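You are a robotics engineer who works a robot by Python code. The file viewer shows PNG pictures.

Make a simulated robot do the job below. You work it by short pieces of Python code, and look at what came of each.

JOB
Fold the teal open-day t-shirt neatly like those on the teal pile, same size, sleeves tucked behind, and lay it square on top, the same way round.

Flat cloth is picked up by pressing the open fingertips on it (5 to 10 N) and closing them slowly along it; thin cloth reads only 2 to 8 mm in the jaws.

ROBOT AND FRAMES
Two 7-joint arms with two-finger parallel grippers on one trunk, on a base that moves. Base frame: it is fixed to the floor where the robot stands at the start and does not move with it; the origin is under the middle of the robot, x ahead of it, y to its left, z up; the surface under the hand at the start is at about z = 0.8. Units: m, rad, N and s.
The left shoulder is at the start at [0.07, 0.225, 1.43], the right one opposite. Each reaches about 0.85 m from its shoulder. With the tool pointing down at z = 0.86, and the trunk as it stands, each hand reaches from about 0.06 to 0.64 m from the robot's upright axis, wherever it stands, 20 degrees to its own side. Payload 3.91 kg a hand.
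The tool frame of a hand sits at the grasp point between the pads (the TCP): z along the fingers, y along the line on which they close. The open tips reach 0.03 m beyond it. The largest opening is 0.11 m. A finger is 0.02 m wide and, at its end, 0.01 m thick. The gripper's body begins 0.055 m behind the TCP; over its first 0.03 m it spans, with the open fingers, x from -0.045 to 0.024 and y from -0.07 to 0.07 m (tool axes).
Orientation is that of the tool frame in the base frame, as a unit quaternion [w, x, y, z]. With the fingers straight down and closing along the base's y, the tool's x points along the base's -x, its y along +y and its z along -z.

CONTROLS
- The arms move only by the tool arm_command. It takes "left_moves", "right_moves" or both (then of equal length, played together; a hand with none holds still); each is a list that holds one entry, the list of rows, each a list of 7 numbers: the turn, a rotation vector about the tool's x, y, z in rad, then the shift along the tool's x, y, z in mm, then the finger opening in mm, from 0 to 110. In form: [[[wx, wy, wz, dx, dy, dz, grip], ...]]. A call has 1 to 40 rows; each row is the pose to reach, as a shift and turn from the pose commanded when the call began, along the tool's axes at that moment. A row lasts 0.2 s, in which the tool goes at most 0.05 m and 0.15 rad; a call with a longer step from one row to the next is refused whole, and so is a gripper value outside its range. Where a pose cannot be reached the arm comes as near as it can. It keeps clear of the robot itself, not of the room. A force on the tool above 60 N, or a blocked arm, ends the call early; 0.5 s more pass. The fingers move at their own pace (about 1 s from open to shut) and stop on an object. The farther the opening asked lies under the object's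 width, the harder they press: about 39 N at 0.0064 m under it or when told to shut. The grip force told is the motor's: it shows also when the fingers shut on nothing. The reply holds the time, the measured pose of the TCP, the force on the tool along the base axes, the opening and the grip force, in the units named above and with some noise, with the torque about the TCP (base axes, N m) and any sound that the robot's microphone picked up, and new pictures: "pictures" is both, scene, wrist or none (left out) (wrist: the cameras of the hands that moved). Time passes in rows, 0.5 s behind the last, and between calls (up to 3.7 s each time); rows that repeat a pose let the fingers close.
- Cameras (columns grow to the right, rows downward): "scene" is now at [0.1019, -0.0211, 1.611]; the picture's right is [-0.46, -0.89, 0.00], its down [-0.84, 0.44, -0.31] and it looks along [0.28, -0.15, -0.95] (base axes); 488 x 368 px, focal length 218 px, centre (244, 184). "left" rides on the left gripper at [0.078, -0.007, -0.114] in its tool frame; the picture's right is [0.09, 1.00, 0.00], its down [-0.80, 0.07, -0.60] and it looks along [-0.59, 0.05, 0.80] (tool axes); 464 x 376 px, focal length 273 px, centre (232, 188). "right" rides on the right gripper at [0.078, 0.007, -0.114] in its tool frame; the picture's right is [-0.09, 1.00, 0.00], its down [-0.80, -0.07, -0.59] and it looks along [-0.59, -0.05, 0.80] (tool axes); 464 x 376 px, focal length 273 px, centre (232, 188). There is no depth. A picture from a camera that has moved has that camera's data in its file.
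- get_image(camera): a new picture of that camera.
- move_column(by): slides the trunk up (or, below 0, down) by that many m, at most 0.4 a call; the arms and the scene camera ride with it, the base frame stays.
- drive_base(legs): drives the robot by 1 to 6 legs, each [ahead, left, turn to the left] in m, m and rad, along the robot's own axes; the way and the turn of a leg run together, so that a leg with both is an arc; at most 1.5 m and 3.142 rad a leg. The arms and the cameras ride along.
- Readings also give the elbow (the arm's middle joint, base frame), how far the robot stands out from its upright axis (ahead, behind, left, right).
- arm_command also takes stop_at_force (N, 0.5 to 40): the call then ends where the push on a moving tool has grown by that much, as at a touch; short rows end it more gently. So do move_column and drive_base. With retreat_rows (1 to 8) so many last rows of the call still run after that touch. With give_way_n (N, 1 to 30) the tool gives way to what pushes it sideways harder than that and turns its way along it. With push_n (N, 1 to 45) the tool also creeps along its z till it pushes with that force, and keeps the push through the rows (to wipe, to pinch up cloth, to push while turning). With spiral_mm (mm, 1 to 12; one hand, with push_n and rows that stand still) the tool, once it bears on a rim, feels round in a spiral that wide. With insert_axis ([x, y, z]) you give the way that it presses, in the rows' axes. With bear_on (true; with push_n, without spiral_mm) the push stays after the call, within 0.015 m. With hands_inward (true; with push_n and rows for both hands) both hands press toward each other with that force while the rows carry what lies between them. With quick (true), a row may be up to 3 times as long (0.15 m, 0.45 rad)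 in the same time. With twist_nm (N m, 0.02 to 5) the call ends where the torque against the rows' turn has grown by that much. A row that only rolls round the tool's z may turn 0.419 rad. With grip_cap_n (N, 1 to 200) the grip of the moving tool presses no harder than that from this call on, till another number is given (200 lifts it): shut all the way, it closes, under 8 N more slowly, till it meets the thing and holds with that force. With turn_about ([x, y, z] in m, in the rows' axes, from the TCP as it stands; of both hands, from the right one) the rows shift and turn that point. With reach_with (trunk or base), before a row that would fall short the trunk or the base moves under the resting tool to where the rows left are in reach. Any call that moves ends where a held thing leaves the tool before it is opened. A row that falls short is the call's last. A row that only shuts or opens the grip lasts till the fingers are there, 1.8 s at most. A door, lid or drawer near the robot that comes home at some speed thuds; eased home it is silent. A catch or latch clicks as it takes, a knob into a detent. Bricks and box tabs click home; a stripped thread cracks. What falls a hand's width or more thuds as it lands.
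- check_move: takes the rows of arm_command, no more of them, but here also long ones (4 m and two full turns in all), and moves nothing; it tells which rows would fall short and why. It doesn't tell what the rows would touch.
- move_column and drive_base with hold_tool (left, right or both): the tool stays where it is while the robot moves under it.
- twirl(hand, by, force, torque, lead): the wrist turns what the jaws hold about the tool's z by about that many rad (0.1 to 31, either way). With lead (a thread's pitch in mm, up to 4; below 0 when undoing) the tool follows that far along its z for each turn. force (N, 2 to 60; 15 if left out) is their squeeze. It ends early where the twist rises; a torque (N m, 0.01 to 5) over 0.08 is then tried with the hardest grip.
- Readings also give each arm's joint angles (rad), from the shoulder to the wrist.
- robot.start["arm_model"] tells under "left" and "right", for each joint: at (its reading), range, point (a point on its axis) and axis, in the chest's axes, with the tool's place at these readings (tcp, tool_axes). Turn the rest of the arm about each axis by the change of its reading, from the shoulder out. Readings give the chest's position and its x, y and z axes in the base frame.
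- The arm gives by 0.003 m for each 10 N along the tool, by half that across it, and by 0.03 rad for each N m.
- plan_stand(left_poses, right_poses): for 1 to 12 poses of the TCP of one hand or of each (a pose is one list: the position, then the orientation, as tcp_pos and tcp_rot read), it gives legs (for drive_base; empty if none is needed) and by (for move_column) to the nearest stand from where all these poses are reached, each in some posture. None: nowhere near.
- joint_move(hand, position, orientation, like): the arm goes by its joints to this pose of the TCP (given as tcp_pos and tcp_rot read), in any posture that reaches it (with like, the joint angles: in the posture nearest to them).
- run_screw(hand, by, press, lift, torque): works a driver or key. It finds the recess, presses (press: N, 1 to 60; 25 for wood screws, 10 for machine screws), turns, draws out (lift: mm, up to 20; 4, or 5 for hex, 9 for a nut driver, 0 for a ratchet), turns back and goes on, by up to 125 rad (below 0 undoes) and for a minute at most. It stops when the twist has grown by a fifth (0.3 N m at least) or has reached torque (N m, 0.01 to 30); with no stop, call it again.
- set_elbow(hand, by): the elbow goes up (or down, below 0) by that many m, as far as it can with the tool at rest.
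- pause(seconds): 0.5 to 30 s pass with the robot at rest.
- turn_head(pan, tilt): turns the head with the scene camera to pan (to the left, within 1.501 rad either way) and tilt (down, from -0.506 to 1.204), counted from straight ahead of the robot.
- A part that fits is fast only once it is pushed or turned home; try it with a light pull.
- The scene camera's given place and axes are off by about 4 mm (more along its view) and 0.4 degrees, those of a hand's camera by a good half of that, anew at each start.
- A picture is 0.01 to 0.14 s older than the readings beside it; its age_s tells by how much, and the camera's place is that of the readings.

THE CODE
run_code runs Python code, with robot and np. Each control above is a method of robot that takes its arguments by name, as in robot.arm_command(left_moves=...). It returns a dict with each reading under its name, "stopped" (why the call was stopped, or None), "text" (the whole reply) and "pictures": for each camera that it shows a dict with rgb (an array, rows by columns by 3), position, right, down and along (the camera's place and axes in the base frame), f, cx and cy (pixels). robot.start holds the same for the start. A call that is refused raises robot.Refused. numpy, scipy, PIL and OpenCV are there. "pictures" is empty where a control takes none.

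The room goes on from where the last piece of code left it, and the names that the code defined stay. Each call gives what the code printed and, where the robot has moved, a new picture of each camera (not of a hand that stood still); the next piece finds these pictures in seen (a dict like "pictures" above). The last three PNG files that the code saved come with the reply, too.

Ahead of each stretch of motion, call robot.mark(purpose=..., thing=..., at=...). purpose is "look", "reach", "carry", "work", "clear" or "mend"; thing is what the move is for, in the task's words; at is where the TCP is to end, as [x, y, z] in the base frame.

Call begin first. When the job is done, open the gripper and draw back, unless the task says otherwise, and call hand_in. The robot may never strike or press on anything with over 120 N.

Request:
begin()

```text
The code runs in /workdir/runs/start0.
clock: 0.0
left_tcp_pos: [0.4095, 0.3737, 1.0623]
left_tcp_rot: [-0.001, 0.0, 1.0, -0.001]
left_contact_force: [0.0, 0.0, 0.0]
left_torque: [0.0, 0.0, 0.0]
left_finger_gap: 0.1099
left_finger_force: 0.1
left_joint angles: [1.534, 1.288, -1.869, 1.843, -1.248, -0.101, 2.112]
left_elbow: [0.172, 0.508, 1.421]
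right_tcp_pos: [0.4436, -0.0072, 1.0875]
right_tcp_rot: [0.0, 0.0, 1.0, -0.001]
right_contact_force: [0.0, 0.0, 0.0]
right_torque: [0.0, 0.0, 0.0]
right_finger_gap: 0.1099
right_finger_force: 0.1
right_joint angles: [0.218, -0.122, -0.517, 1.759, 0.007, -2.007, 0.524]
right_elbow: [0.151, -0.179, 1.144]
trunk travel left (down, up): [-0.925, 0.015]
robot x, y, heading: [0.0052, -0.0017, 0.004]
stands out: [0.49, 0.26, 0.58, 0.28]
chest position: [0.0048, 0.0028, 1.4301]
chest axes: [[1.0, 0.0, -0.0033], [0.0, 1.0, -0.002], [0.0033, 0.002, 1.0]]
head pan, tilt: [-0.48, 1.25]
at 0 s; pictures: scene, right, left
```

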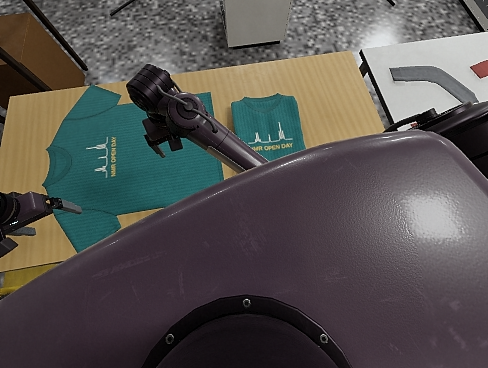

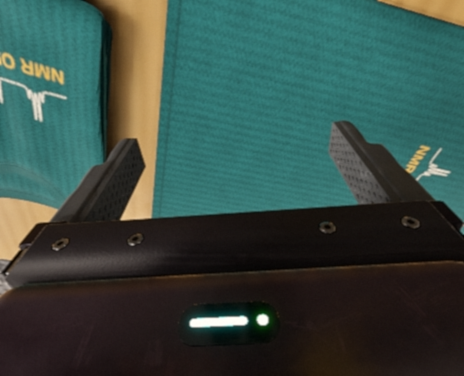

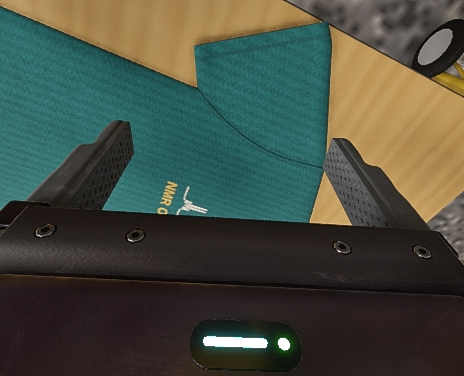

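```python
import cv2, numpy as np, json
from PIL import Image
print(robot.start.keys())
for k,p in robot.start['pictures'].items():
    print(k,{a:b for a,b in p.items() if a!='rgb'})
print(robot.start['arm_model'])
print(robot.start['text'])
def up(p,name,s=3,box=None):
    im=p['rgb'] if isinstance(p,dict) else p
    im=np.asarray(im).astype(np.uint8)
    if box: im=im[box[1]:box[3],box[0]:box[2]]
    Image.fromarray(cv2.resize(im,None,fx=s,fy=s,interpolation=cv2.INTER_CUBIC)).save(name)
up(robot.start['pictures']['scene'],'s.png',4,(0,40,400,300))
```

```text
dict_keys(['stopped', 'text', 'clock', 'left_tcp_pos', 'left_tcp_rot', 'left_contact_force', 'left_torque', 'left_finger_gap', 'left_finger_force', 'left_joint angles', 'left_elbow', 'right_tcp_pos', 'right_tcp_rot', 'right_contact_force', 'right_torque', 'right_finger_gap', 'right_finger_force', 'right_joint angles', 'right_elbow', 'trunk travel left (down, up)', 'robot x, y, heading', 'stands out', 'chest position', 'chest axes', 'head pan, tilt', 'pictures', 'arm_model'])
scene {'position': array([ 0.1019, -0.0211,  1.611 ]), 'right': array([-0.4621, -0.8868,  0.0033]), 'down': array([-0.8428,  0.438 , -0.3129]), 'along': array([ 0.2761, -0.1474, -0.9498]), 'f': 218.4, 'cx': 244.0, 'cy': 184.0, 'age_s': 0.103}
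right {'position': array([ 3.6650e-01, -2.0000e-04,  1.2005e+00]), 'right': array([ 0.0867,  0.9963, -0.0011]), 'down': array([ 0.8007, -0.0691,  0.595 ]), 'along': array([ 0.5927, -0.0525, -0.8037]), 'f': 273.1, 'cx': 232.0, 'cy': 188.0, 'age_s': 0.09}
left {'position': array([0.332 , 0.3675, 1.1761]), 'right': array([-0.0894,  0.996 , -0.0012]), 'down': array([0.8007, 0.0725, 0.5946]), 'along': array([ 0.5924,  0.0522, -0.804 ]), 'f': 273.1, 'cx': 232.0, 'cy': 188.0, 'age_s': 0.1}
{'left': {'at': [1.53327, 1.28788, -1.86977, 1.84359, -1.24861, -0.10071, 2.11255], 'range': [[-1.15192, 2.96706], [-0.40143, 2.56563], [-2.56563, 2.56563], [0.03491, 2.51327], [-1.46608, 1.46608], [-2.00713, 2.00713], [-3.00197, 3.00197]], 'point': [[0.0652, 0.1522, 0.0007], [0.0652, 0.2222, 0.0008], [0.0903, 0.3086, 0.0002], [0.1671, 0.505, -0.008], [0.4049, 0.3752, -0.0988], [0.4014, 0.369, -0.1735], [0.4017, 0.3691, -0.2285]], 'axis': [[0.0, -1.0, -0.002], [0.0342, -0.0019, 0.9994], [-0.279, -0.9603, 0.0077], [-0.3153, 0.0841, -0.9453], [-0.5131, -0.853, 0.0953], [-0.8571, 0.5152, -0.0033], [-0.0056, -0.0028, 1.0]], 'slides': [False, False, False, False, False, False, False], 'tcp': [0.4024, 0.3695, -0.3635], 'tool_axes': [[-1.0, -0.0005, -0.0056], [-0.0005, 1.0, 0.0028], [0.0056, 0.0028, -1.0]]}, 'right': {'at': [0.21764, -0.12217, -0.51749, 1.76016, 0.00681, -2.00643, 0.52395], 'range': [[-1.15192, 2.96706], [-0.40143, 2.56563], [-2.56563, 2.56563], [0.03491, 2.51327], [-1.46608, 1.46608], [-2.00713, 2.00713], [-3.00197, 3.00197]], 'point': [[0.0652, -0.1578, 0.0001], [0.0652, -0.2278, 0.0], [0.0848, -0.2166, -0.0872], [0.1472, -0.1808, -0.2855], [0.3766, -0.0459, -0.1816], [0.4353, -0.012, -0.1495], [0.4356, -0.0118, -0.2045]], 'axis': [[0.0, -1.0, -0.002], [-0.9757, 0.0004, -0.2192],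 [0.2176, 0.1238, -0.9682], [0.5059, -0.8626, 0.0034], [0.3707, 0.2139, -0.9038], [0.5006, -0.8657, 0.0005], [0.006, 0.0029, -1.0]], 'slides': [False, False, False, False, False, False, False], 'tcp': [0.4364, -0.0114, -0.3395], 'tool_axes': [[-1.0, -0.0003, -0.006], [-0.0004, 1.0, 0.0029], [0.006, 0.0029, -1.0]]}}
clock: 0.0
left_tcp_pos: [0.4095, 0.3737, 1.0623]
left_tcp_rot: [-0.001, 0.0, 1.0, -0.001]
left_contact_force: [0.0, 0.0, 0.0]
left_torque: [0.0, 0.0, 0.0]
left_finger_gap: 0.1099
left_finger_force: 0.1
left_joint angles: [1.534, 1.288, -1.869, 1.843, -1.248, -0.101, 2.112]
left_elbow: [0.172, 0.508, 1.421]
right_tcp_pos: [0.4436, -0.0072, 1.0875]
right_tcp_rot: [0.0, 0.0, 1.0, -0.001]
right_contact_force: [0.0, 0.0, 0.0]
right_torque: [0.0, 0.0, 0.0]
right_finger_gap: 0.1099
right_finger_force: 0.1
right_joint angles: [0.218, -0.122, -0.517, 1.759, 0.007, -2.007, 0.524]
right_elbow: [0.151, -0.179, 1.144]
trunk travel left (down, up): [-0.925, 0.015]
robot x, y, heading: [0.0052, -0.0017, 0.004]
stands out: [0.49, 0.26, 0.58, 0.28]
chest position: [0.0048, 0.0028, 1.4301]
chest axes: [[1.0, 0.0, -0.0033], [0.0, 1.0, -0.002], [0.0033, 0.002, 1.0]]
head pan, tilt: [-0.48, 1.25]
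at 0 s; pictures: s.png
```

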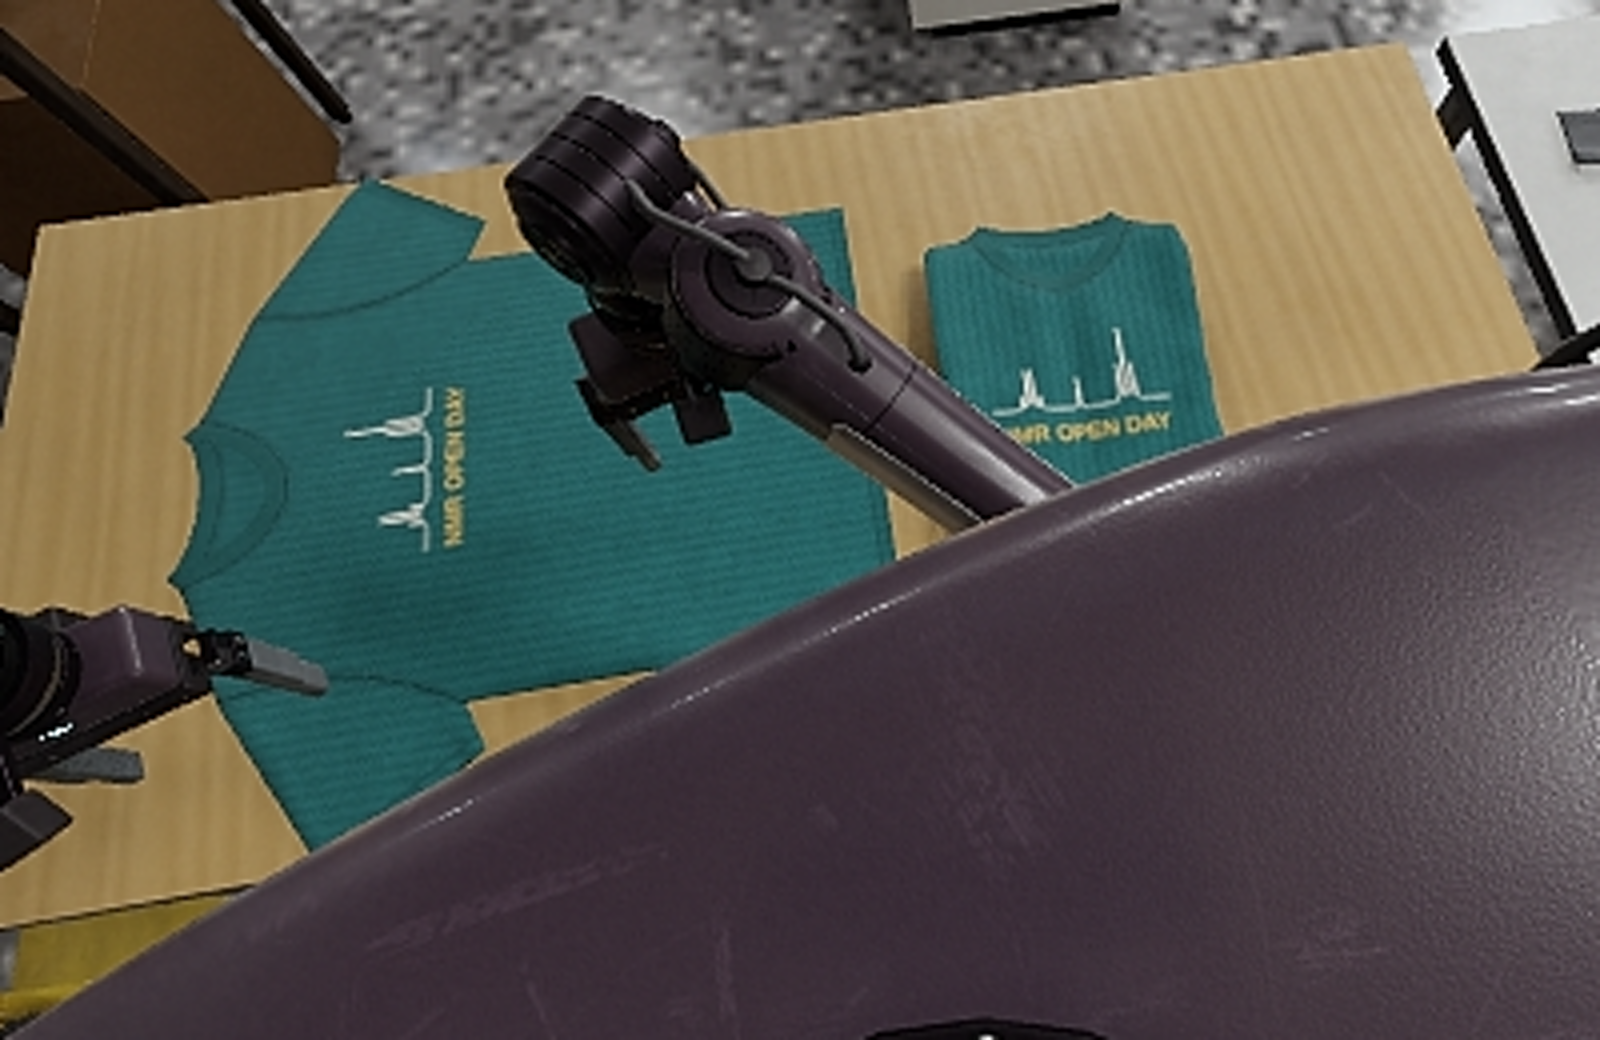

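```python
def ray(p,u,v):
    d=np.array(p['along'])+np.array(p['right'])*(u-p['cx'])/p['f']+np.array(p['down'])*(v-p['cy'])/p['f']
    return np.array(p['position']),d
def bp(p,u,v,z=0.8):
    o,d=ray(p,u,v); return o+d*(z-o[2])/d[2]
def proj(p,X):
    X=np.asarray(X,float)-np.array(p['position'])
    a=X@np.array(p['along'])
    return np.stack([p['cx']+p['f']*(X@np.array(p['right']))/a,p['cy']+p['f']*(X@np.array(p['down']))/a],-1)
def ortho(p,z=0.8,xr=(-0.1,1.1),yr=(-0.8,0.8),res=0.001,grid=True):
    xs=np.arange(xr[1],xr[0],-res); ys=np.arange(yr[1],yr[0],-res)
    Y,X=np.meshgrid(ys,xs)
    P=np.stack([X,Y,np.full_like(X,z)],-1)
    uv=proj(p,P).astype(np.float32)
    im=cv2.remap(np.asarray(p['rgb']).astype(np.uint8),uv[...,0],uv[...,1],cv2.INTER_CUBIC)
    if grid:
        im=im.copy()
        for x in np.arange(np.ceil(xr[0]*10)/10,xr[1],0.1):
            r=int((xr[1]-x)/res); cv2.line(im,(0,r),(im.shape[1],r),(255,255,255),1); cv2.putText(im,'%.1f'%x,(2,r-2),0,0.5,(255,255,0),1)
        for y in np.arange(np.ceil(yr[0]*10)/10,yr[1],0.1):
            c=int((yr[1]-y)/res); cv2.line(im,(c,0),(c,im.shape[0]),(255,255,255),1); cv2.putText(im,'%.1f'%y,(c+2,12),0,0.5,(255,255,0),1)
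    return im
S0=robot.start['pictures']
for k in S0: Image.fromarray(ortho(S0[k])).save('o_%s.png'%k)
```

```text
at 0 s; pictures: o_scene.png, o_right.png, o_left.png
```

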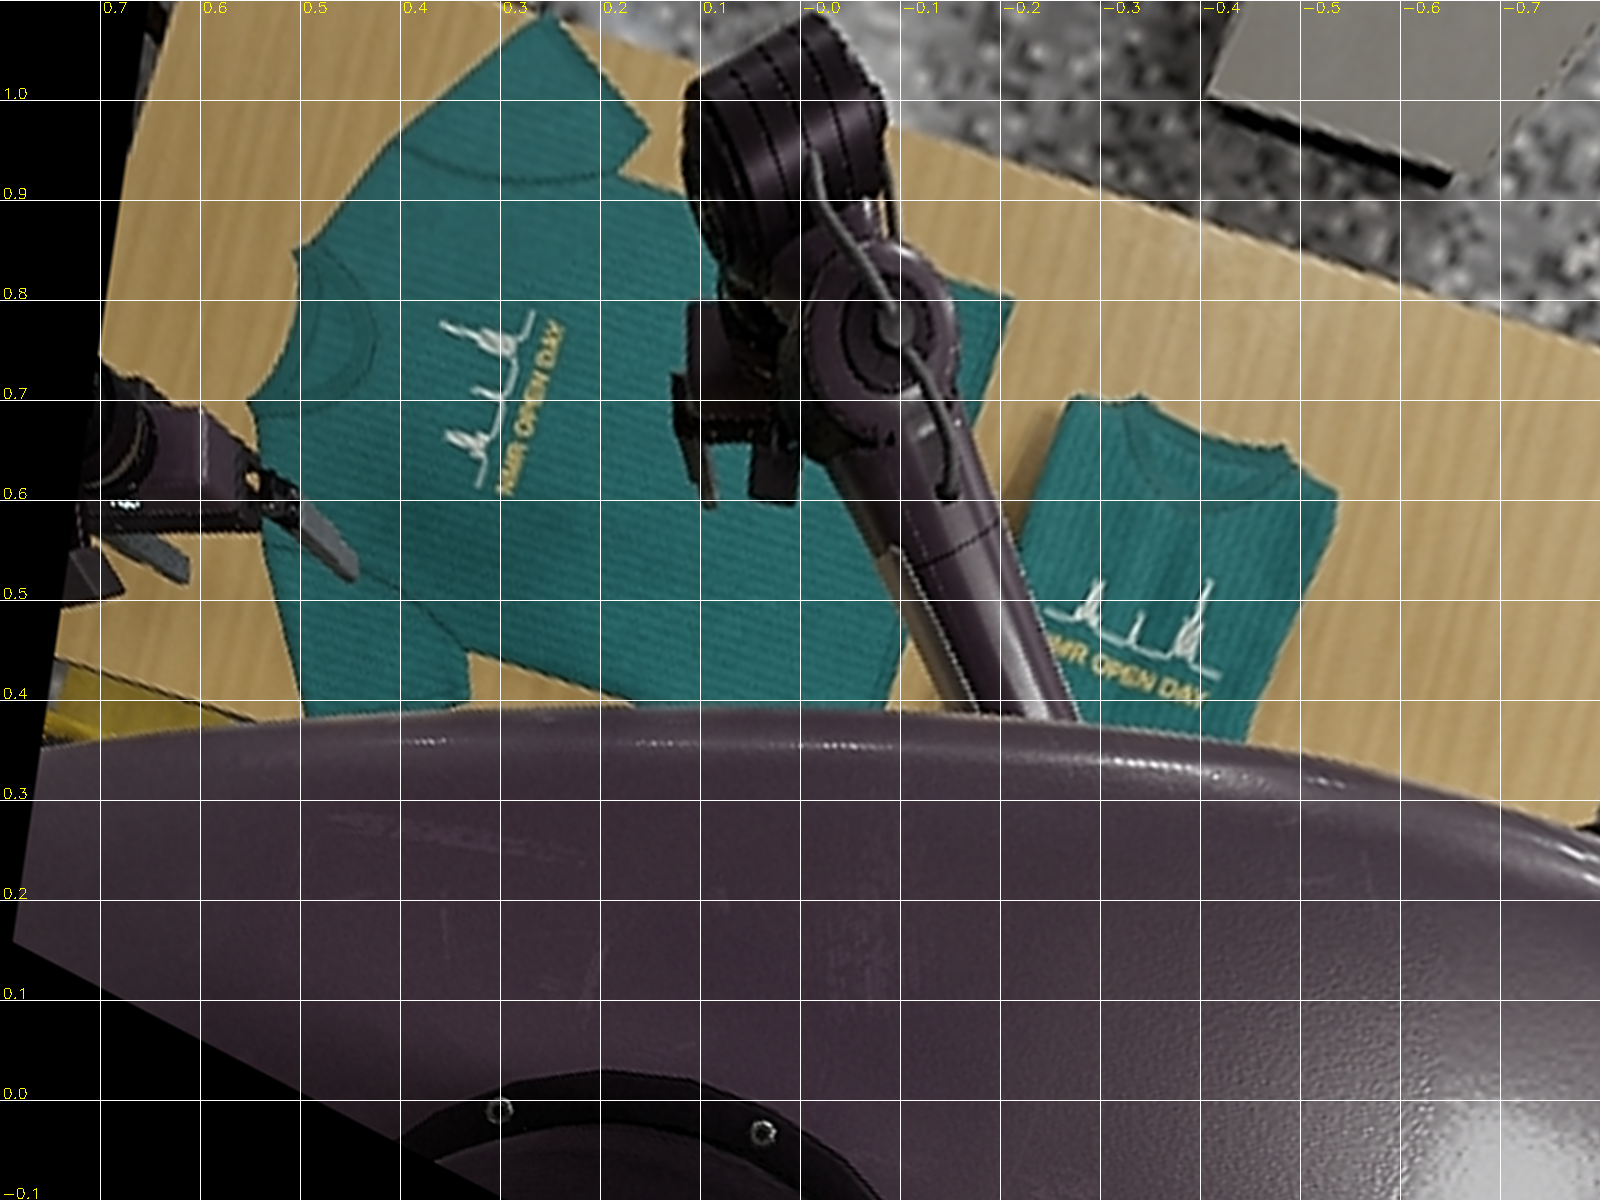

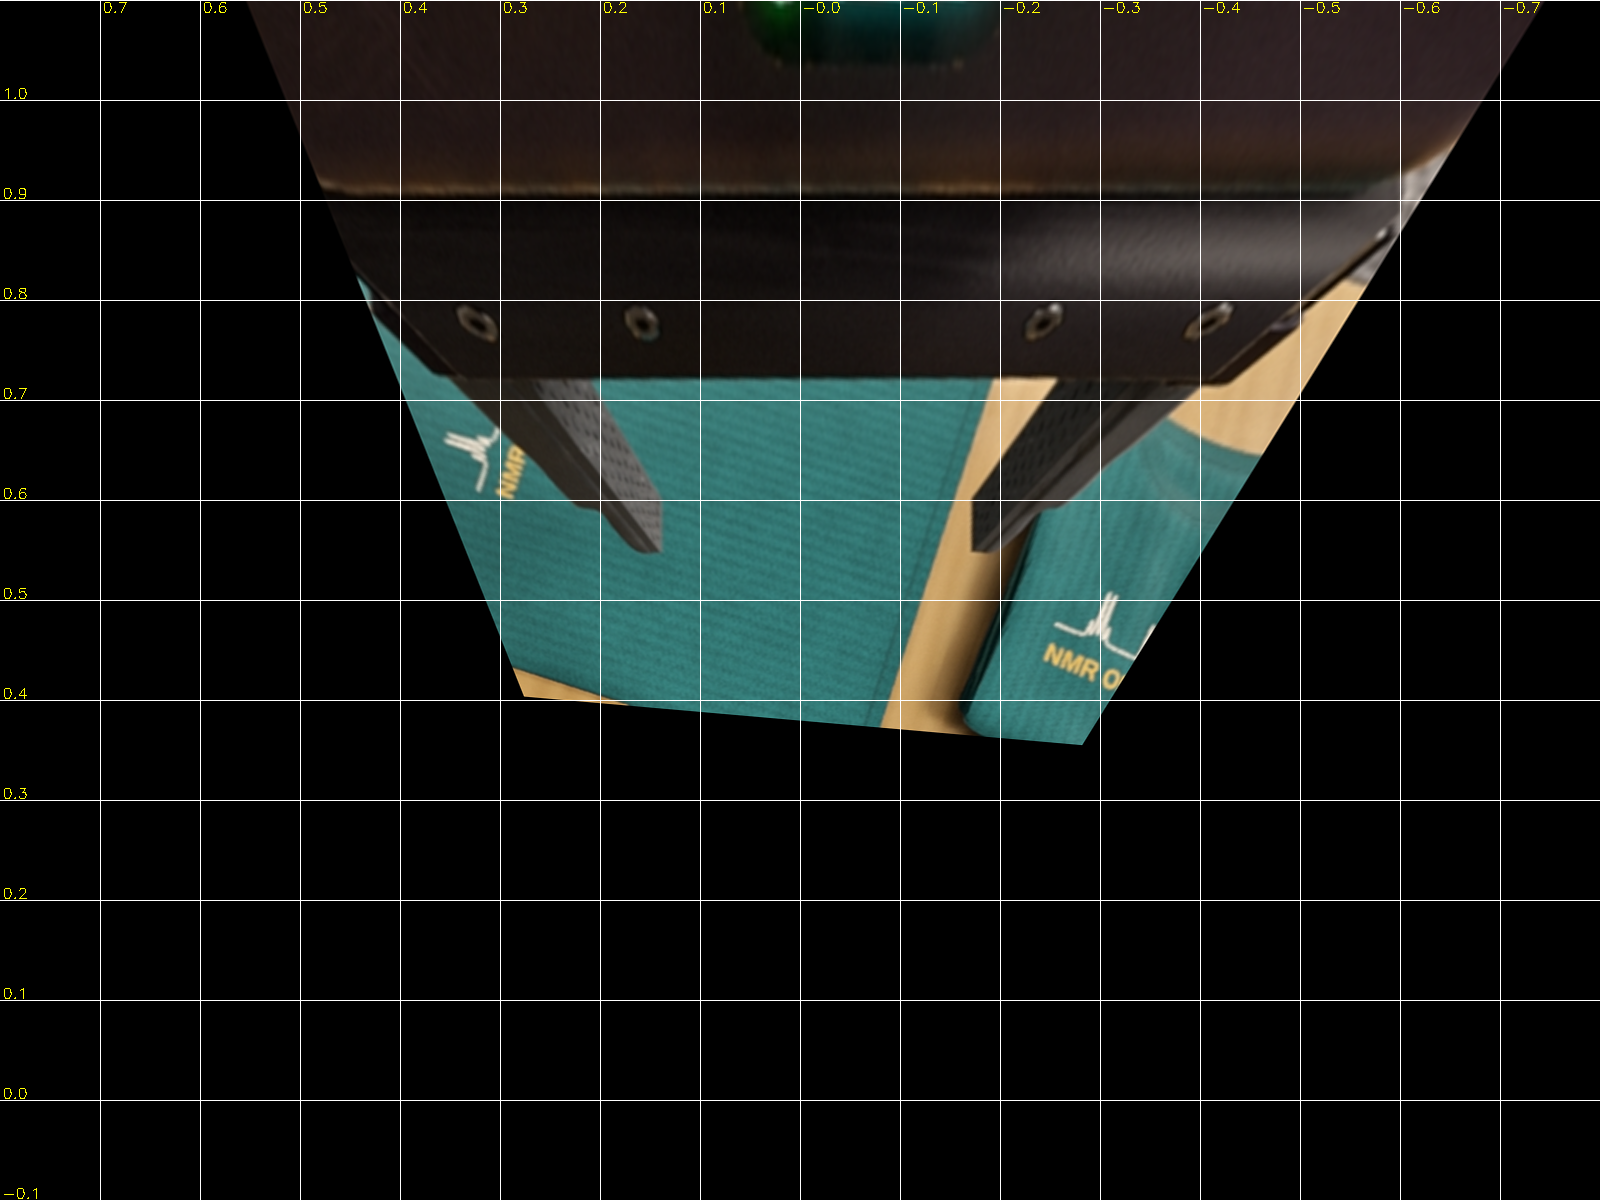

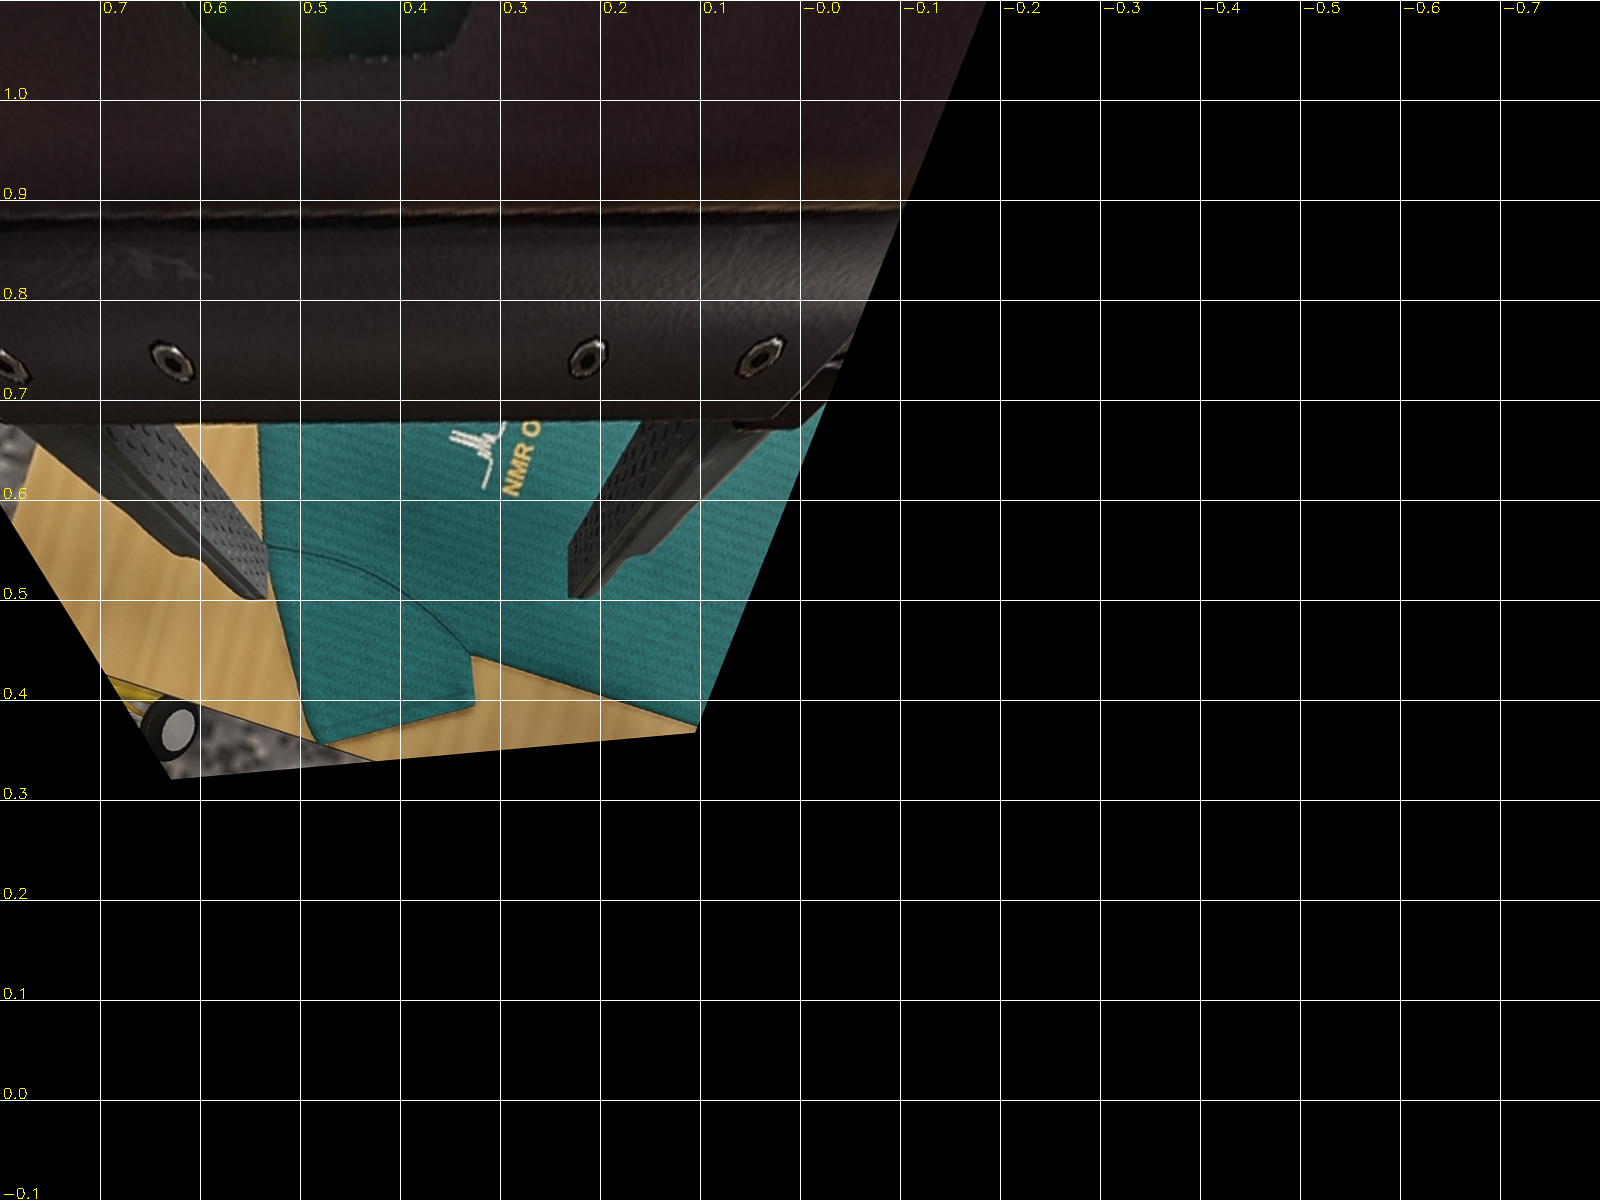

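```python
def avg(cam,n=6):
    ps=[robot.get_image(camera=cam)['pictures'][cam] for _ in range(n)]
    p=dict(ps[-1]); p['rgb']=np.mean([q['rgb'].astype(float) for q in ps],0).round().astype(np.uint8); return p
A0={c:avg(c) for c in ('scene','right','left')}
def crop(p,name,box,s=8,step=10):
    im=np.asarray(p['rgb']).astype(np.uint8)[box[1]:box[3],box[0]:box[2]]
    im=cv2.resize(im,None,fx=s,fy=s,interpolation=cv2.INTER_CUBIC)
    im=np.clip(im.astype(float)*1.3,0,255).astype(np.uint8)
    for x in range(-(-box[0]//step)*step,box[2],step):
        c=int((x-box[0]+0.5)*s); cv2.line(im,(c,0),(c,8),(255,255,0),1); cv2.putText(im,str(x),(c-12,22),0,0.4,(255,255,0),1)
    for y in range(-(-box[1]//step)*step,box[3],step):
        r=int((y-box[1]+0.5)*s); cv2.line(im,(0,r),(8,r),(255,255,0),1); cv2.putText(im,str(y),(10,r+4),0,0.4,(255,255,0),1)
    Image.fromarray(im).save(name)
crop(A0['scene'],'a.png',(210,80,330,180),10)
crop(A0['right'],'b.png',(0,0,200,230),5)
crop(A0['scene'],'c.png',(20,70,150,260),6)
```

```text
at 0 s; pictures: a.png, b.png, c.png
```

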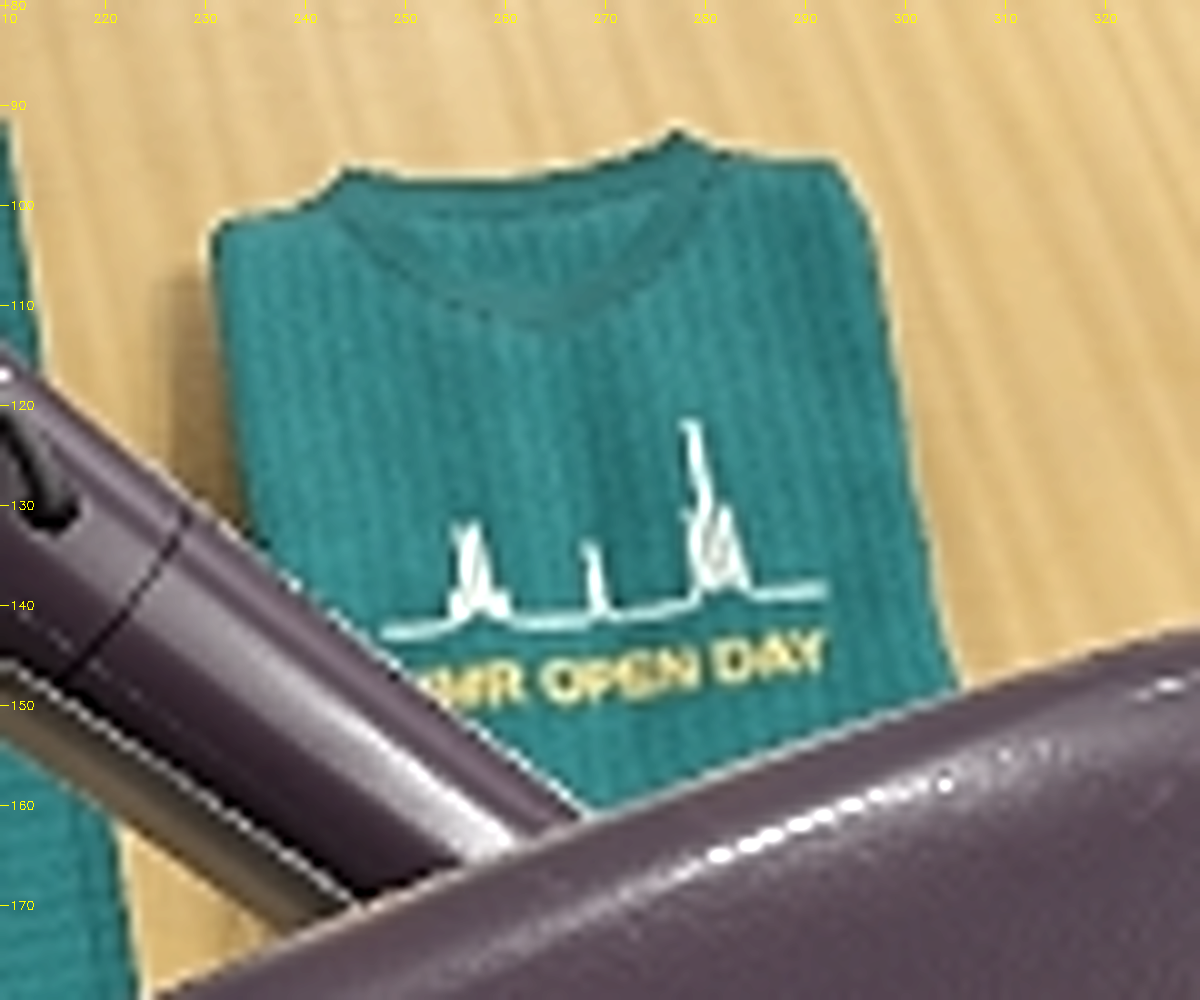

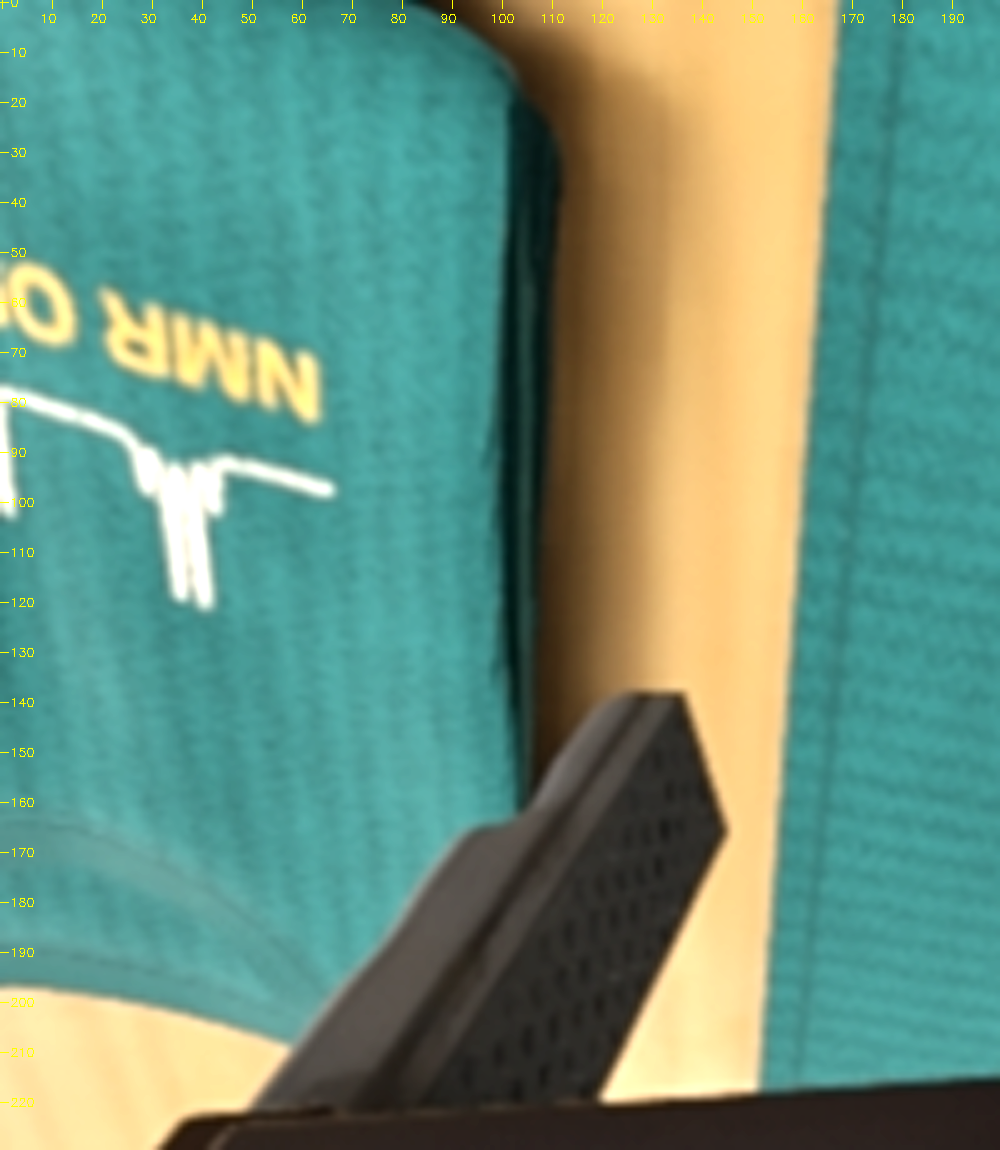

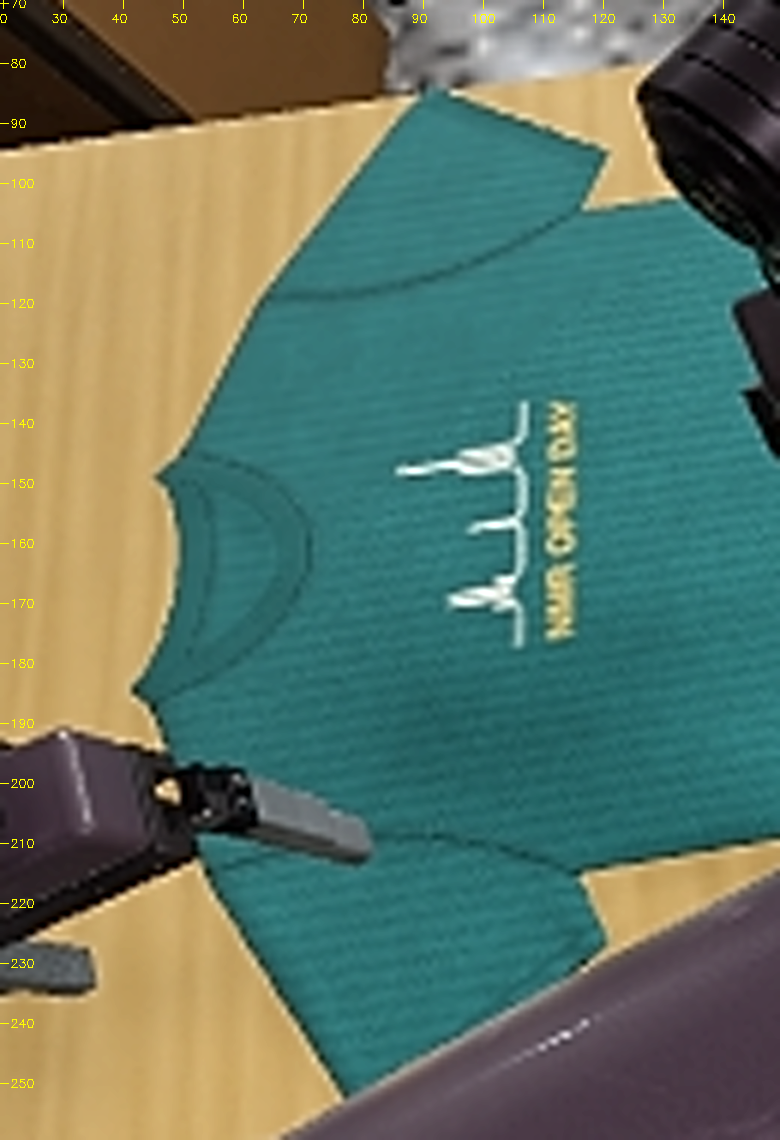

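```python
def tri(obs):
    A=np.zeros((3,3));b=np.zeros(3);R=[]
    for p,u,v in obs:
        o,d=ray(p,u,v); d=d/np.linalg.norm(d); M=np.eye(3)-np.outer(d,d); A+=M;b+=M@o;R.append((M,o))
    X=np.linalg.solve(A,b); return X,[round(float(np.linalg.norm(M@(X-o))),4) for M,o in R]
np.set_printoptions(precision=4,suppress=True,linewidth=150)
s,r,l=A0['scene'],A0['right'],A0['left']
print('pile line end',tri([(s,247.6,142.9),(r,66,97.6)]))
print('pile peak',tri([(s,256.2,132),(r,38.3,120.5)]))
print('armpit',tri([(s,116.3,215),(l,197.5,87)]))
print('sleeve corner',tri([(s,120.7,226.5),(l,195,45)]))
# table near edge from the left camera
e1=bp(l,290,2);e2=bp(l,462,97); print(e1,e2,np.degrees(np.arctan2(e2[0]-e1[0],e2[1]-e1[1])))
f1=bp(s,10,96.3);f2=bp(s,352,50.5); print(f1,f2,np.degrees(np.arctan2(f1[0]-f2[0],f1[1]-f2[1])))
TH=np.radians(-17.8)
U=np.array([np.cos(TH),np.sin(TH),0]);V=np.array([-np.sin(TH),np.cos(TH),0]);Z=np.array([0,0,1.])
def T(X): X=np.asarray(X); return np.stack([X@U,X@V,X[...,2]],-1)
def B(u,v,z): return u*U+v*V+z*Z
print('edges',T(e1),T(e2),T(f1),T(f2))
for n,(p,u,v) in dict(neckF=(s,45.3,149),neckN=(s,41.3,184.5),shF=(s,63,119.5),tipF=(s,92,84),slF=(s,121,94.5),pitF=(s,116.5,104.5),pitN=(s,116.3,215),slN=(s,120.7,226.5),hemF=(s,210.5,91.5),hemS=(s,223.5,178),hemR1=(r,167,0),hemR2=(r,151.5,217),tipN=(l,329,23),shN=(l,323,168),pitNl=(l,197.5,87),sideN=(l,0,3),p1=(s,107,136.5),p2=(s,105.8,177)).items():
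    print(n,T(bp(p,u,v)))
for z in (0.83,0.84,0.85):
  print(z)
  for n,(p,u,v) in dict(FL=(s,230.5,102),FR=(s,295,96),L2=(s,235,133),R2=(s,305.5,148),R1=(s,297,104),n1=(s,244.3,96.3),n2=(s,277.3,92.3),p1=(s,247.6,142.9),p2=(s,292,138.3),rl1=(r,101,25),rl2=(r,100,120),rn=(r,82,1)).items():
    print('  ',n,T(bp(p,u,v,z)))
```

```text
pile line end (array([ 0.468 , -0.2306,  0.8412]), [0.003, 0.003])
pile peak (array([ 0.4968, -0.2857,  0.8379]), [0.0032, 0.0032])
armpit (array([0.4459, 0.3304, 0.8032]), [0.0019, 0.0019])
sleeve corner (array([0.3952, 0.3269, 0.8087]), [0.0023, 0.0023])
[0.3407 0.4342 0.8   ] [0.4258 0.6925 0.8   ] 18.235051021755087
[1.1892 0.5931 0.8   ] [ 0.7049 -0.9358  0.8   ] 17.575783062192436
edges [0.1917 0.5175 0.8   ] [0.1938 0.7895 0.8   ] [0.9509 0.9283 0.8   ] [ 0.9572 -0.6755  0.8   ]
neckF [0.653  0.7435 0.8   ]
neckN [0.4969 0.7418 0.8   ]
shF [0.7865 0.6841 0.8   ]
tipF [0.96   0.5696 0.8   ]
slF [0.8784 0.4383 0.8   ]
pitF [0.8269 0.4577 0.8   ]
pitN [0.3264 0.4531 0.8   ]
slN [0.2805 0.4368 0.8   ]
hemF [0.8278 0.0386 0.8   ]
hemS [0.4045 0.0388 0.8   ]
hemR1 [0.38   0.0379 0.8   ]
hemR2 [0.7435 0.0376 0.8   ]
tipN [0.1916 0.5704 0.8   ]
shN [0.3652 0.6797 0.8   ]
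pitNl [0.3226 0.4508 0.8   ]
sideN [0.3216 0.213  0.8   ]
p1 [0.6701 0.4952 0.8   ]
p2 [0.4865 0.4955 0.8   ]
0.83
   FL [ 0.732  -0.0404  0.83  ]
   FR [ 0.7163 -0.3214  0.83  ]
   L2 [ 0.5787 -0.0357  0.83  ]
   R2 [ 0.4644 -0.3021  0.83  ]
   R1 [ 0.6744 -0.3198  0.83  ]
   n1 [ 0.7514 -0.1039  0.83  ]
   n2 [ 0.7483 -0.2498  0.83  ]
   p1 [ 0.5255 -0.0785  0.83  ]
   p2 [ 0.516  -0.2593  0.83  ]
   rl1 [ 0.4191 -0.03    0.83  ]
   rl2 [ 0.5409 -0.038   0.83  ]
   rn [ 0.3998 -0.0494  0.83  ]
0.84
   FL [ 0.7239 -0.0397  0.84  ]
   FR [ 0.7085 -0.3171  0.84  ]
   L2 [ 0.5726 -0.0351  0.84  ]
   R2 [ 0.4598 -0.2981  0.84  ]
   R1 [ 0.6671 -0.3156  0.84  ]
   n1 [ 0.7431 -0.1024  0.84  ]
   n2 [ 0.7401 -0.2464  0.84  ]
   p1 [ 0.5201 -0.0774  0.84  ]
   p2 [ 0.5107 -0.2559  0.84  ]
   rl1 [ 0.4173 -0.0261  0.84  ]
   rl2 [ 0.5357 -0.0339  0.84  ]
   rn [ 0.3984 -0.0451  0.84  ]
0.85
   FL [ 0.7159 -0.0391  0.85  ]
   FR [ 0.7006 -0.3129  0.85  ]
   L2 [ 0.5665 -0.0345  0.85  ]
   R2 [ 0.4552 -0.2941  0.85  ]
   R1 [ 0.6598 -0.3114  0.85  ]
   n1 [ 0.7348 -0.1009  0.85  ]
   n2 [ 0.7318 -0.2431  0.85  ]
   p1 [ 0.5147 -0.0762  0.85  ]
   p2 [ 0.5055 -0.2524  0.85  ]
   rl1 [ 0.4154 -0.0223  0.85  ]
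   rl2 [ 0.5305 -0.0299  0.85  ]
   rn [ 0.397  -0.0407  0.85  ]
at 0 s; pictures: none, as the robot has not moved
```

```python
robot.mark(purpose="look",thing="the way to the front of the teal t-shirt",at=[0.4095,0.3737,1.0623])
r=robot.turn_head(pan=0.85,tilt=0.85)
P1=avg('scene')
up(P1,'a.png',3)
print(r['text'])
```

```text
clock: 1.9
left_tcp_pos: [0.4098, 0.3738, 1.0621]
left_tcp_rot: [-0.001, 0.0, 1.0, -0.001]
left_contact_force: [-0.2, 0.2, -0.3]
left_torque: [-0.12, 0.04, -0.03]
left_finger_gap: 0.1099
left_finger_force: 0.1
left_joint angles: [1.532, 1.286, -1.869, 1.841, -1.248, -0.099, 2.112]
left_elbow: [0.172, 0.508, 1.42]
right_tcp_pos: [0.4438, -0.0071, 1.0872]
right_tcp_rot: [-0.001, 0.0, 1.0, -0.001]
right_contact_force: [-1.2, -0.5, -0.1]
right_torque: [0.06, -0.18, -0.07]
right_finger_gap: 0.1099
right_finger_force: 0.1
right_joint angles: [0.218, -0.122, -0.517, 1.758, 0.007, -2.007, 0.524]
right_elbow: [0.151, -0.179, 1.145]
trunk travel left (down, up): [-0.925, 0.015]
robot x, y, heading: [0.0052, -0.0017, 0.004]
stands out: [0.5, 0.26, 0.58, 0.28]
chest position: [0.0048, 0.0029, 1.4301]
chest axes: [[1.0, 0.0, -0.0033], [0.0, 1.0, -0.002], [0.0033, 0.002, 1.0]]
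head pan, tilt: [0.85, 0.85]
at 2 s; pictures: scene, a.png
```

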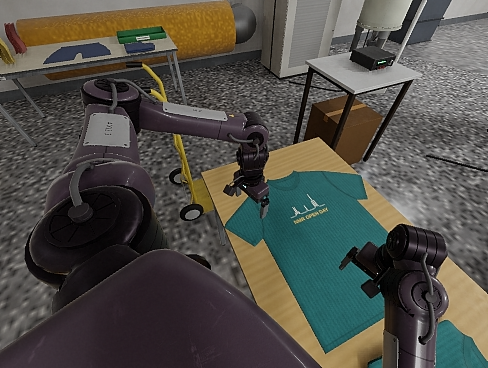

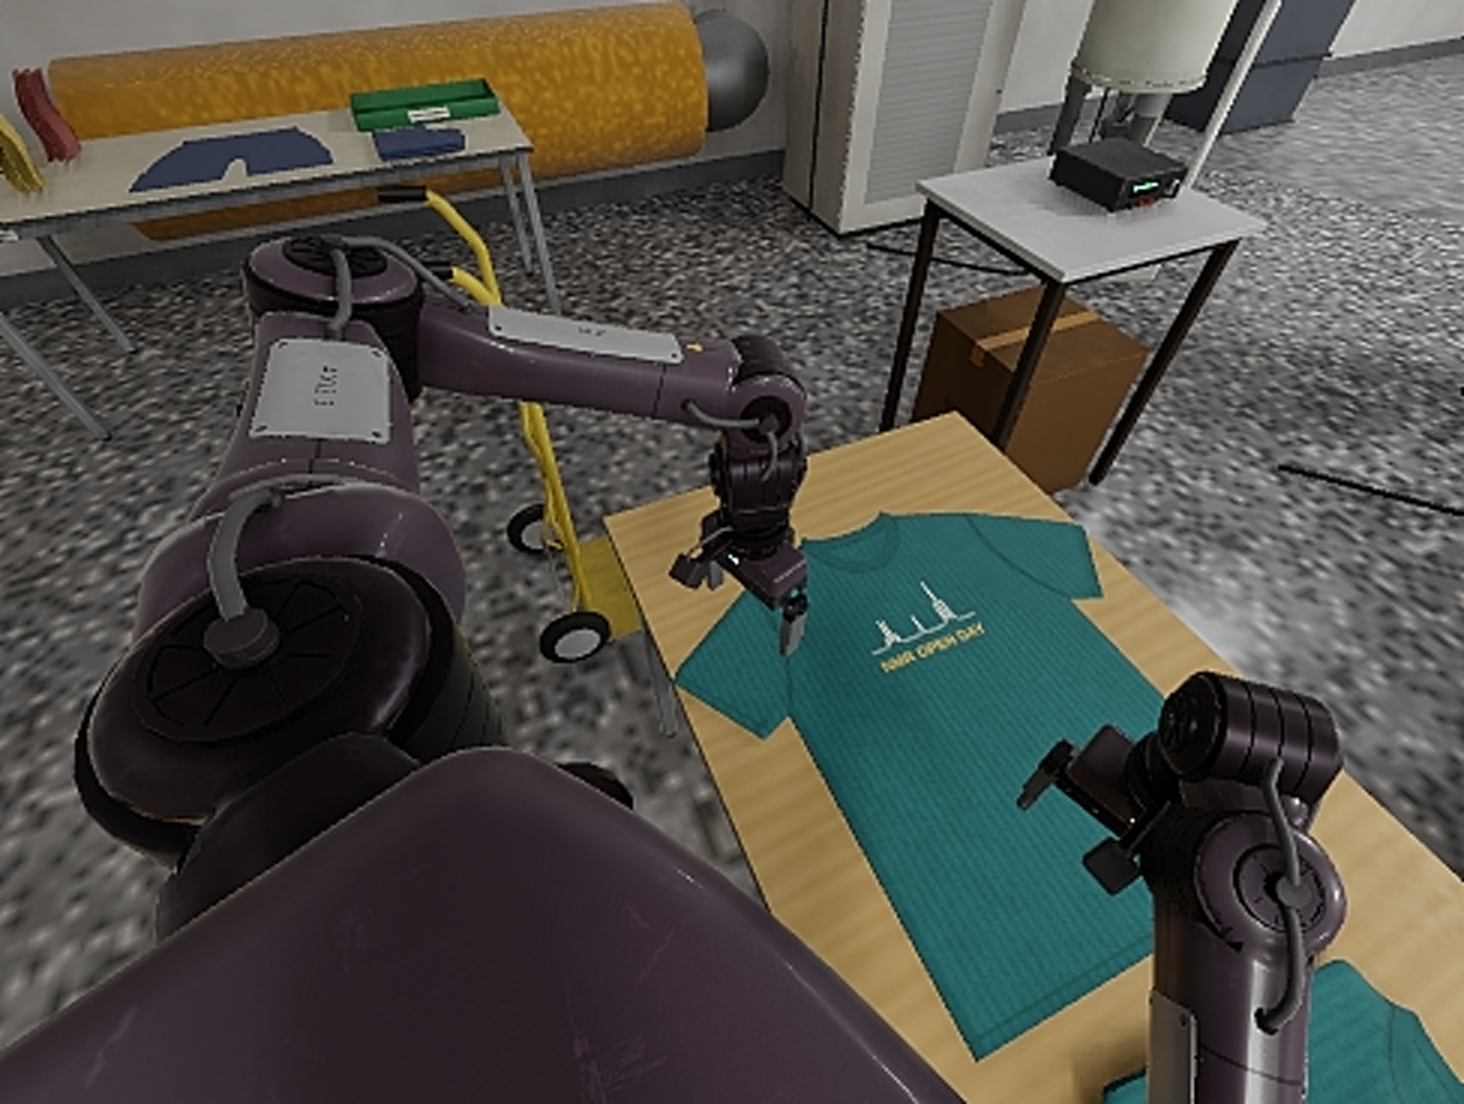

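```python
from scipy.spatial.transform import Rotation as Rot, Slerp
from scipy.optimize import least_squares
print({a:b for a,b in P1.items() if a!='rgb'})
print('hem near',T(bp(P1,977/3-.33,1060/3-.33)),'leg foot',T(bp(P1,670/3,735/3,0)),'wheel',T(bp(P1,575/3,640/3,0.1)),'corner',T(bp(P1,604/3,518/3)))
AM=robot.start['arm_model']
def fk(h,q,full=False):
    m=AM[h]; R=np.eye(3); t=np.zeros(3); pts=[]
    for i in range(7):
        a=np.array(m['axis'][i]);p=np.array(m['point'][i])
        pts.append(R@p+t)
        Ri=Rot.from_rotvec(a/np.linalg.norm(a)*(q[i]-m['at'][i])).as_matrix()
        t=t+R@(p-Ri@p); R=R@Ri
    P=R@np.array(m['tcp'])+t; A=R@np.array(m['tool_axes']).T
    return (P,A,pts) if full else (P,A)
def ik(h,P,A,q0,w=0.002,margin=0.03):
    rg=np.array(AM[h]['range']); lo,hi=rg[:,0]+margin,rg[:,1]-margin
    q0=np.clip(q0,lo+1e-4,hi-1e-4)
    def f(q):
        p,a=fk(h,q); return np.r_[p-P,0.2*Rot.from_matrix(A@a.T).as_rotvec(),w*(q-q0)]
    s=least_squares(f,q0,bounds=(lo,hi),max_nfev=60)
    e=f(s.x); return s.x,np.linalg.norm(e[:3]),np.linalg.norm(e[3:6])/0.2
# tool orientation in table axes: yaw (deg, ccw, 0 = camera toward robot), lean (deg, fingers point toward +dirn)
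def Rt(yaw,lean=0,dirn=(1,0,0)):
    R0=np.diag([-1.,1,-1]); R=Rot.from_euler('z',yaw,degrees=True).as_matrix()@R0
    ax=np.cross([0,0,-1],dirn); return Rot.from_rotvec(ax*np.radians(lean)).as_matrix()@R
qL=np.array(robot.start['left_joint angles']);qR=np.array(robot.start['right_joint angles'])
def trial(h,q,poses,ru,rv,zc):
    out=[]
    for (p,R) in poses:
        q,e,er=ik(h,np.array(p)-[ru,rv,zc],R,q); out.append((round(e*1000),round(np.degrees(er)),q.round(2)))
    return out
for zc in (1.43,1.28,1.18):
  for h,q,v in (('left',qL,0.695),('right',qR,0.06)):
    for yaw in (90,-90):
        poses=[((0.44,v,1.0),Rt(yaw/2)),((0.44,v,0.83),Rt(yaw)),((0.55,v,1.11),Rt(yaw)),((0.29,v,0.83),Rt(yaw,40)),((0.574,v,0.83),Rt(yaw)),((0.31,v,1.09),Rt(yaw)),((0.58,v,0.83),Rt(yaw,-25))]
        o=trial(h,q,poses,-0.02,0.38,zc)
        print(zc,h,yaw,[(a,b) for a,b,c in o],o[1][2],o[-1][2])
```

```text
{'position': array([0.1076, 0.0627, 1.6376]), 'right': array([ 0.7516, -0.6596, -0.0012]), 'down': array([-0.4975, -0.5656, -0.6577]), 'along': array([ 0.4332,  0.4949, -0.7533]), 'f': 218.4, 'cx': 244.0, 'cy': 184.0, 'age_s': 0.092}
hem near [0.3287 0.0401 0.8   ] leg foot [0.2412 0.8764 0.    ] wheel [0.0851 1.2007 0.1   ] corner [0.197  0.9283 0.8   ]
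1.43 left 90 [(0, 0), (0, 0), (49, 12), (0, 0), (10, 2), (181, 32), (53, 13)] [ 0.51  0.61 -0.81  0.95 -1.02 -0.6   2.97] [ 0.87  0.12  0.03  0.12 -0.   -1.21  1.45]
1.43 left -90 [(0, 0), (0, 0), (0, 0), (0, 0), (14, 4), (0, 0), (56, 18)] [ 1.19  0.59 -2.28  1.08 -0.61  0.09  0.66] [ 1.06  0.14 -2.54  0.2  -0.72  0.79  0.64]
1.43 right 90 [(0, 0), (0, 0), (0, 0), (0, 0), (9, 2), (182, 34), (52, 13)] [ 0.16  0.21  0.11  1.09 -0.58 -1.23 -1.16] [ 0.88  0.12  0.03  0.12  0.   -1.21 -1.7 ]
1.43 right -90 [(0, 0), (0, 0), (0, 0), (0, 0), (9, 2), (181, 32), (52, 13)] [ 0.19 -0.07  0.29  1.12  0.41 -1.27  0.9 ] [ 0.88  0.12  0.03  0.12  0.   -1.21  1.44]
1.28 left 90 [(5, 3), (22, 8), (45, 21), (0, 0), (0, 0), (77, 36), (11, 3)] [ 0.2   0.49 -0.03  1.45 -1.44 -1.08  2.97] [ 1.07  0.14  0.01  0.12 -0.02 -1.59  1.45]
1.28 left -90 [(0, 0), (0, 0), (0, 0), (0, 0), (0, 0), (16, 1), (27, 11)] [ 1.48  0.9  -2.08  1.54 -0.98 -0.04  0.64] [ 1.34  0.16 -2.54  0.34 -1.13  0.9   0.39]
1.28 right 90 [(21, 10), (0, 0), (39, 16), (0, 0), (0, 0), (69, 18), (10, 3)] [ 0.11 -0.02  0.33  1.63 -0.34 -1.73 -1.56] [ 1.07  0.14  0.01  0.13  0.   -1.59 -1.71]
1.28 right -90 [(21, 10), (0, 0), (39, 16), (0, 0), (0, 0), (69, 18), (10, 3)] [ 0.09  0.07  0.13  1.63  0.34 -1.73  1.1 ] [ 1.07  0.14  0.01  0.13  0.   -1.59  1.43]
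1.18 left 90 [(9, 4), (46, 22), (41, 24), (1, 0), (22, 6), (322, 3), (0, 0)] [ 0.06  0.59  0.1   1.78 -1.44 -0.96  2.97] [ 1.21  0.21  0.14  0.12 -0.67 -1.82  2.03]
1.18 left -90 [(0, 0), (0, 0), (0, 0), (1, 0), (0, 0), (36, 2), (21, 9)] [ 1.96  0.9  -2.42  1.75 -1.    0.15  0.79] [ 1.53  0.17 -2.54  0.43 -1.4   0.93  0.22]
1.18 right 90 [(45, 22), (3, 1), (63, 26), (19, 11), (0, 0), (121, 30), (0, 0)] [ 0.15  0.03  0.23  1.84 -0.01 -1.98 -1.79] [ 0.99  0.14  0.02  0.55  0.01 -1.97 -1.72]
1.18 right -90 [(45, 22), (3, 1), (63, 26), (15, 8), (0, 0), (121, 30), (0, 0)] [ 0.15  0.04  0.22  1.84  0.01 -1.98  1.34] [ 0.99  0.14  0.02  0.55  0.01 -1.97  1.42]
at 2 s; pictures: none, as the robot has not moved
```

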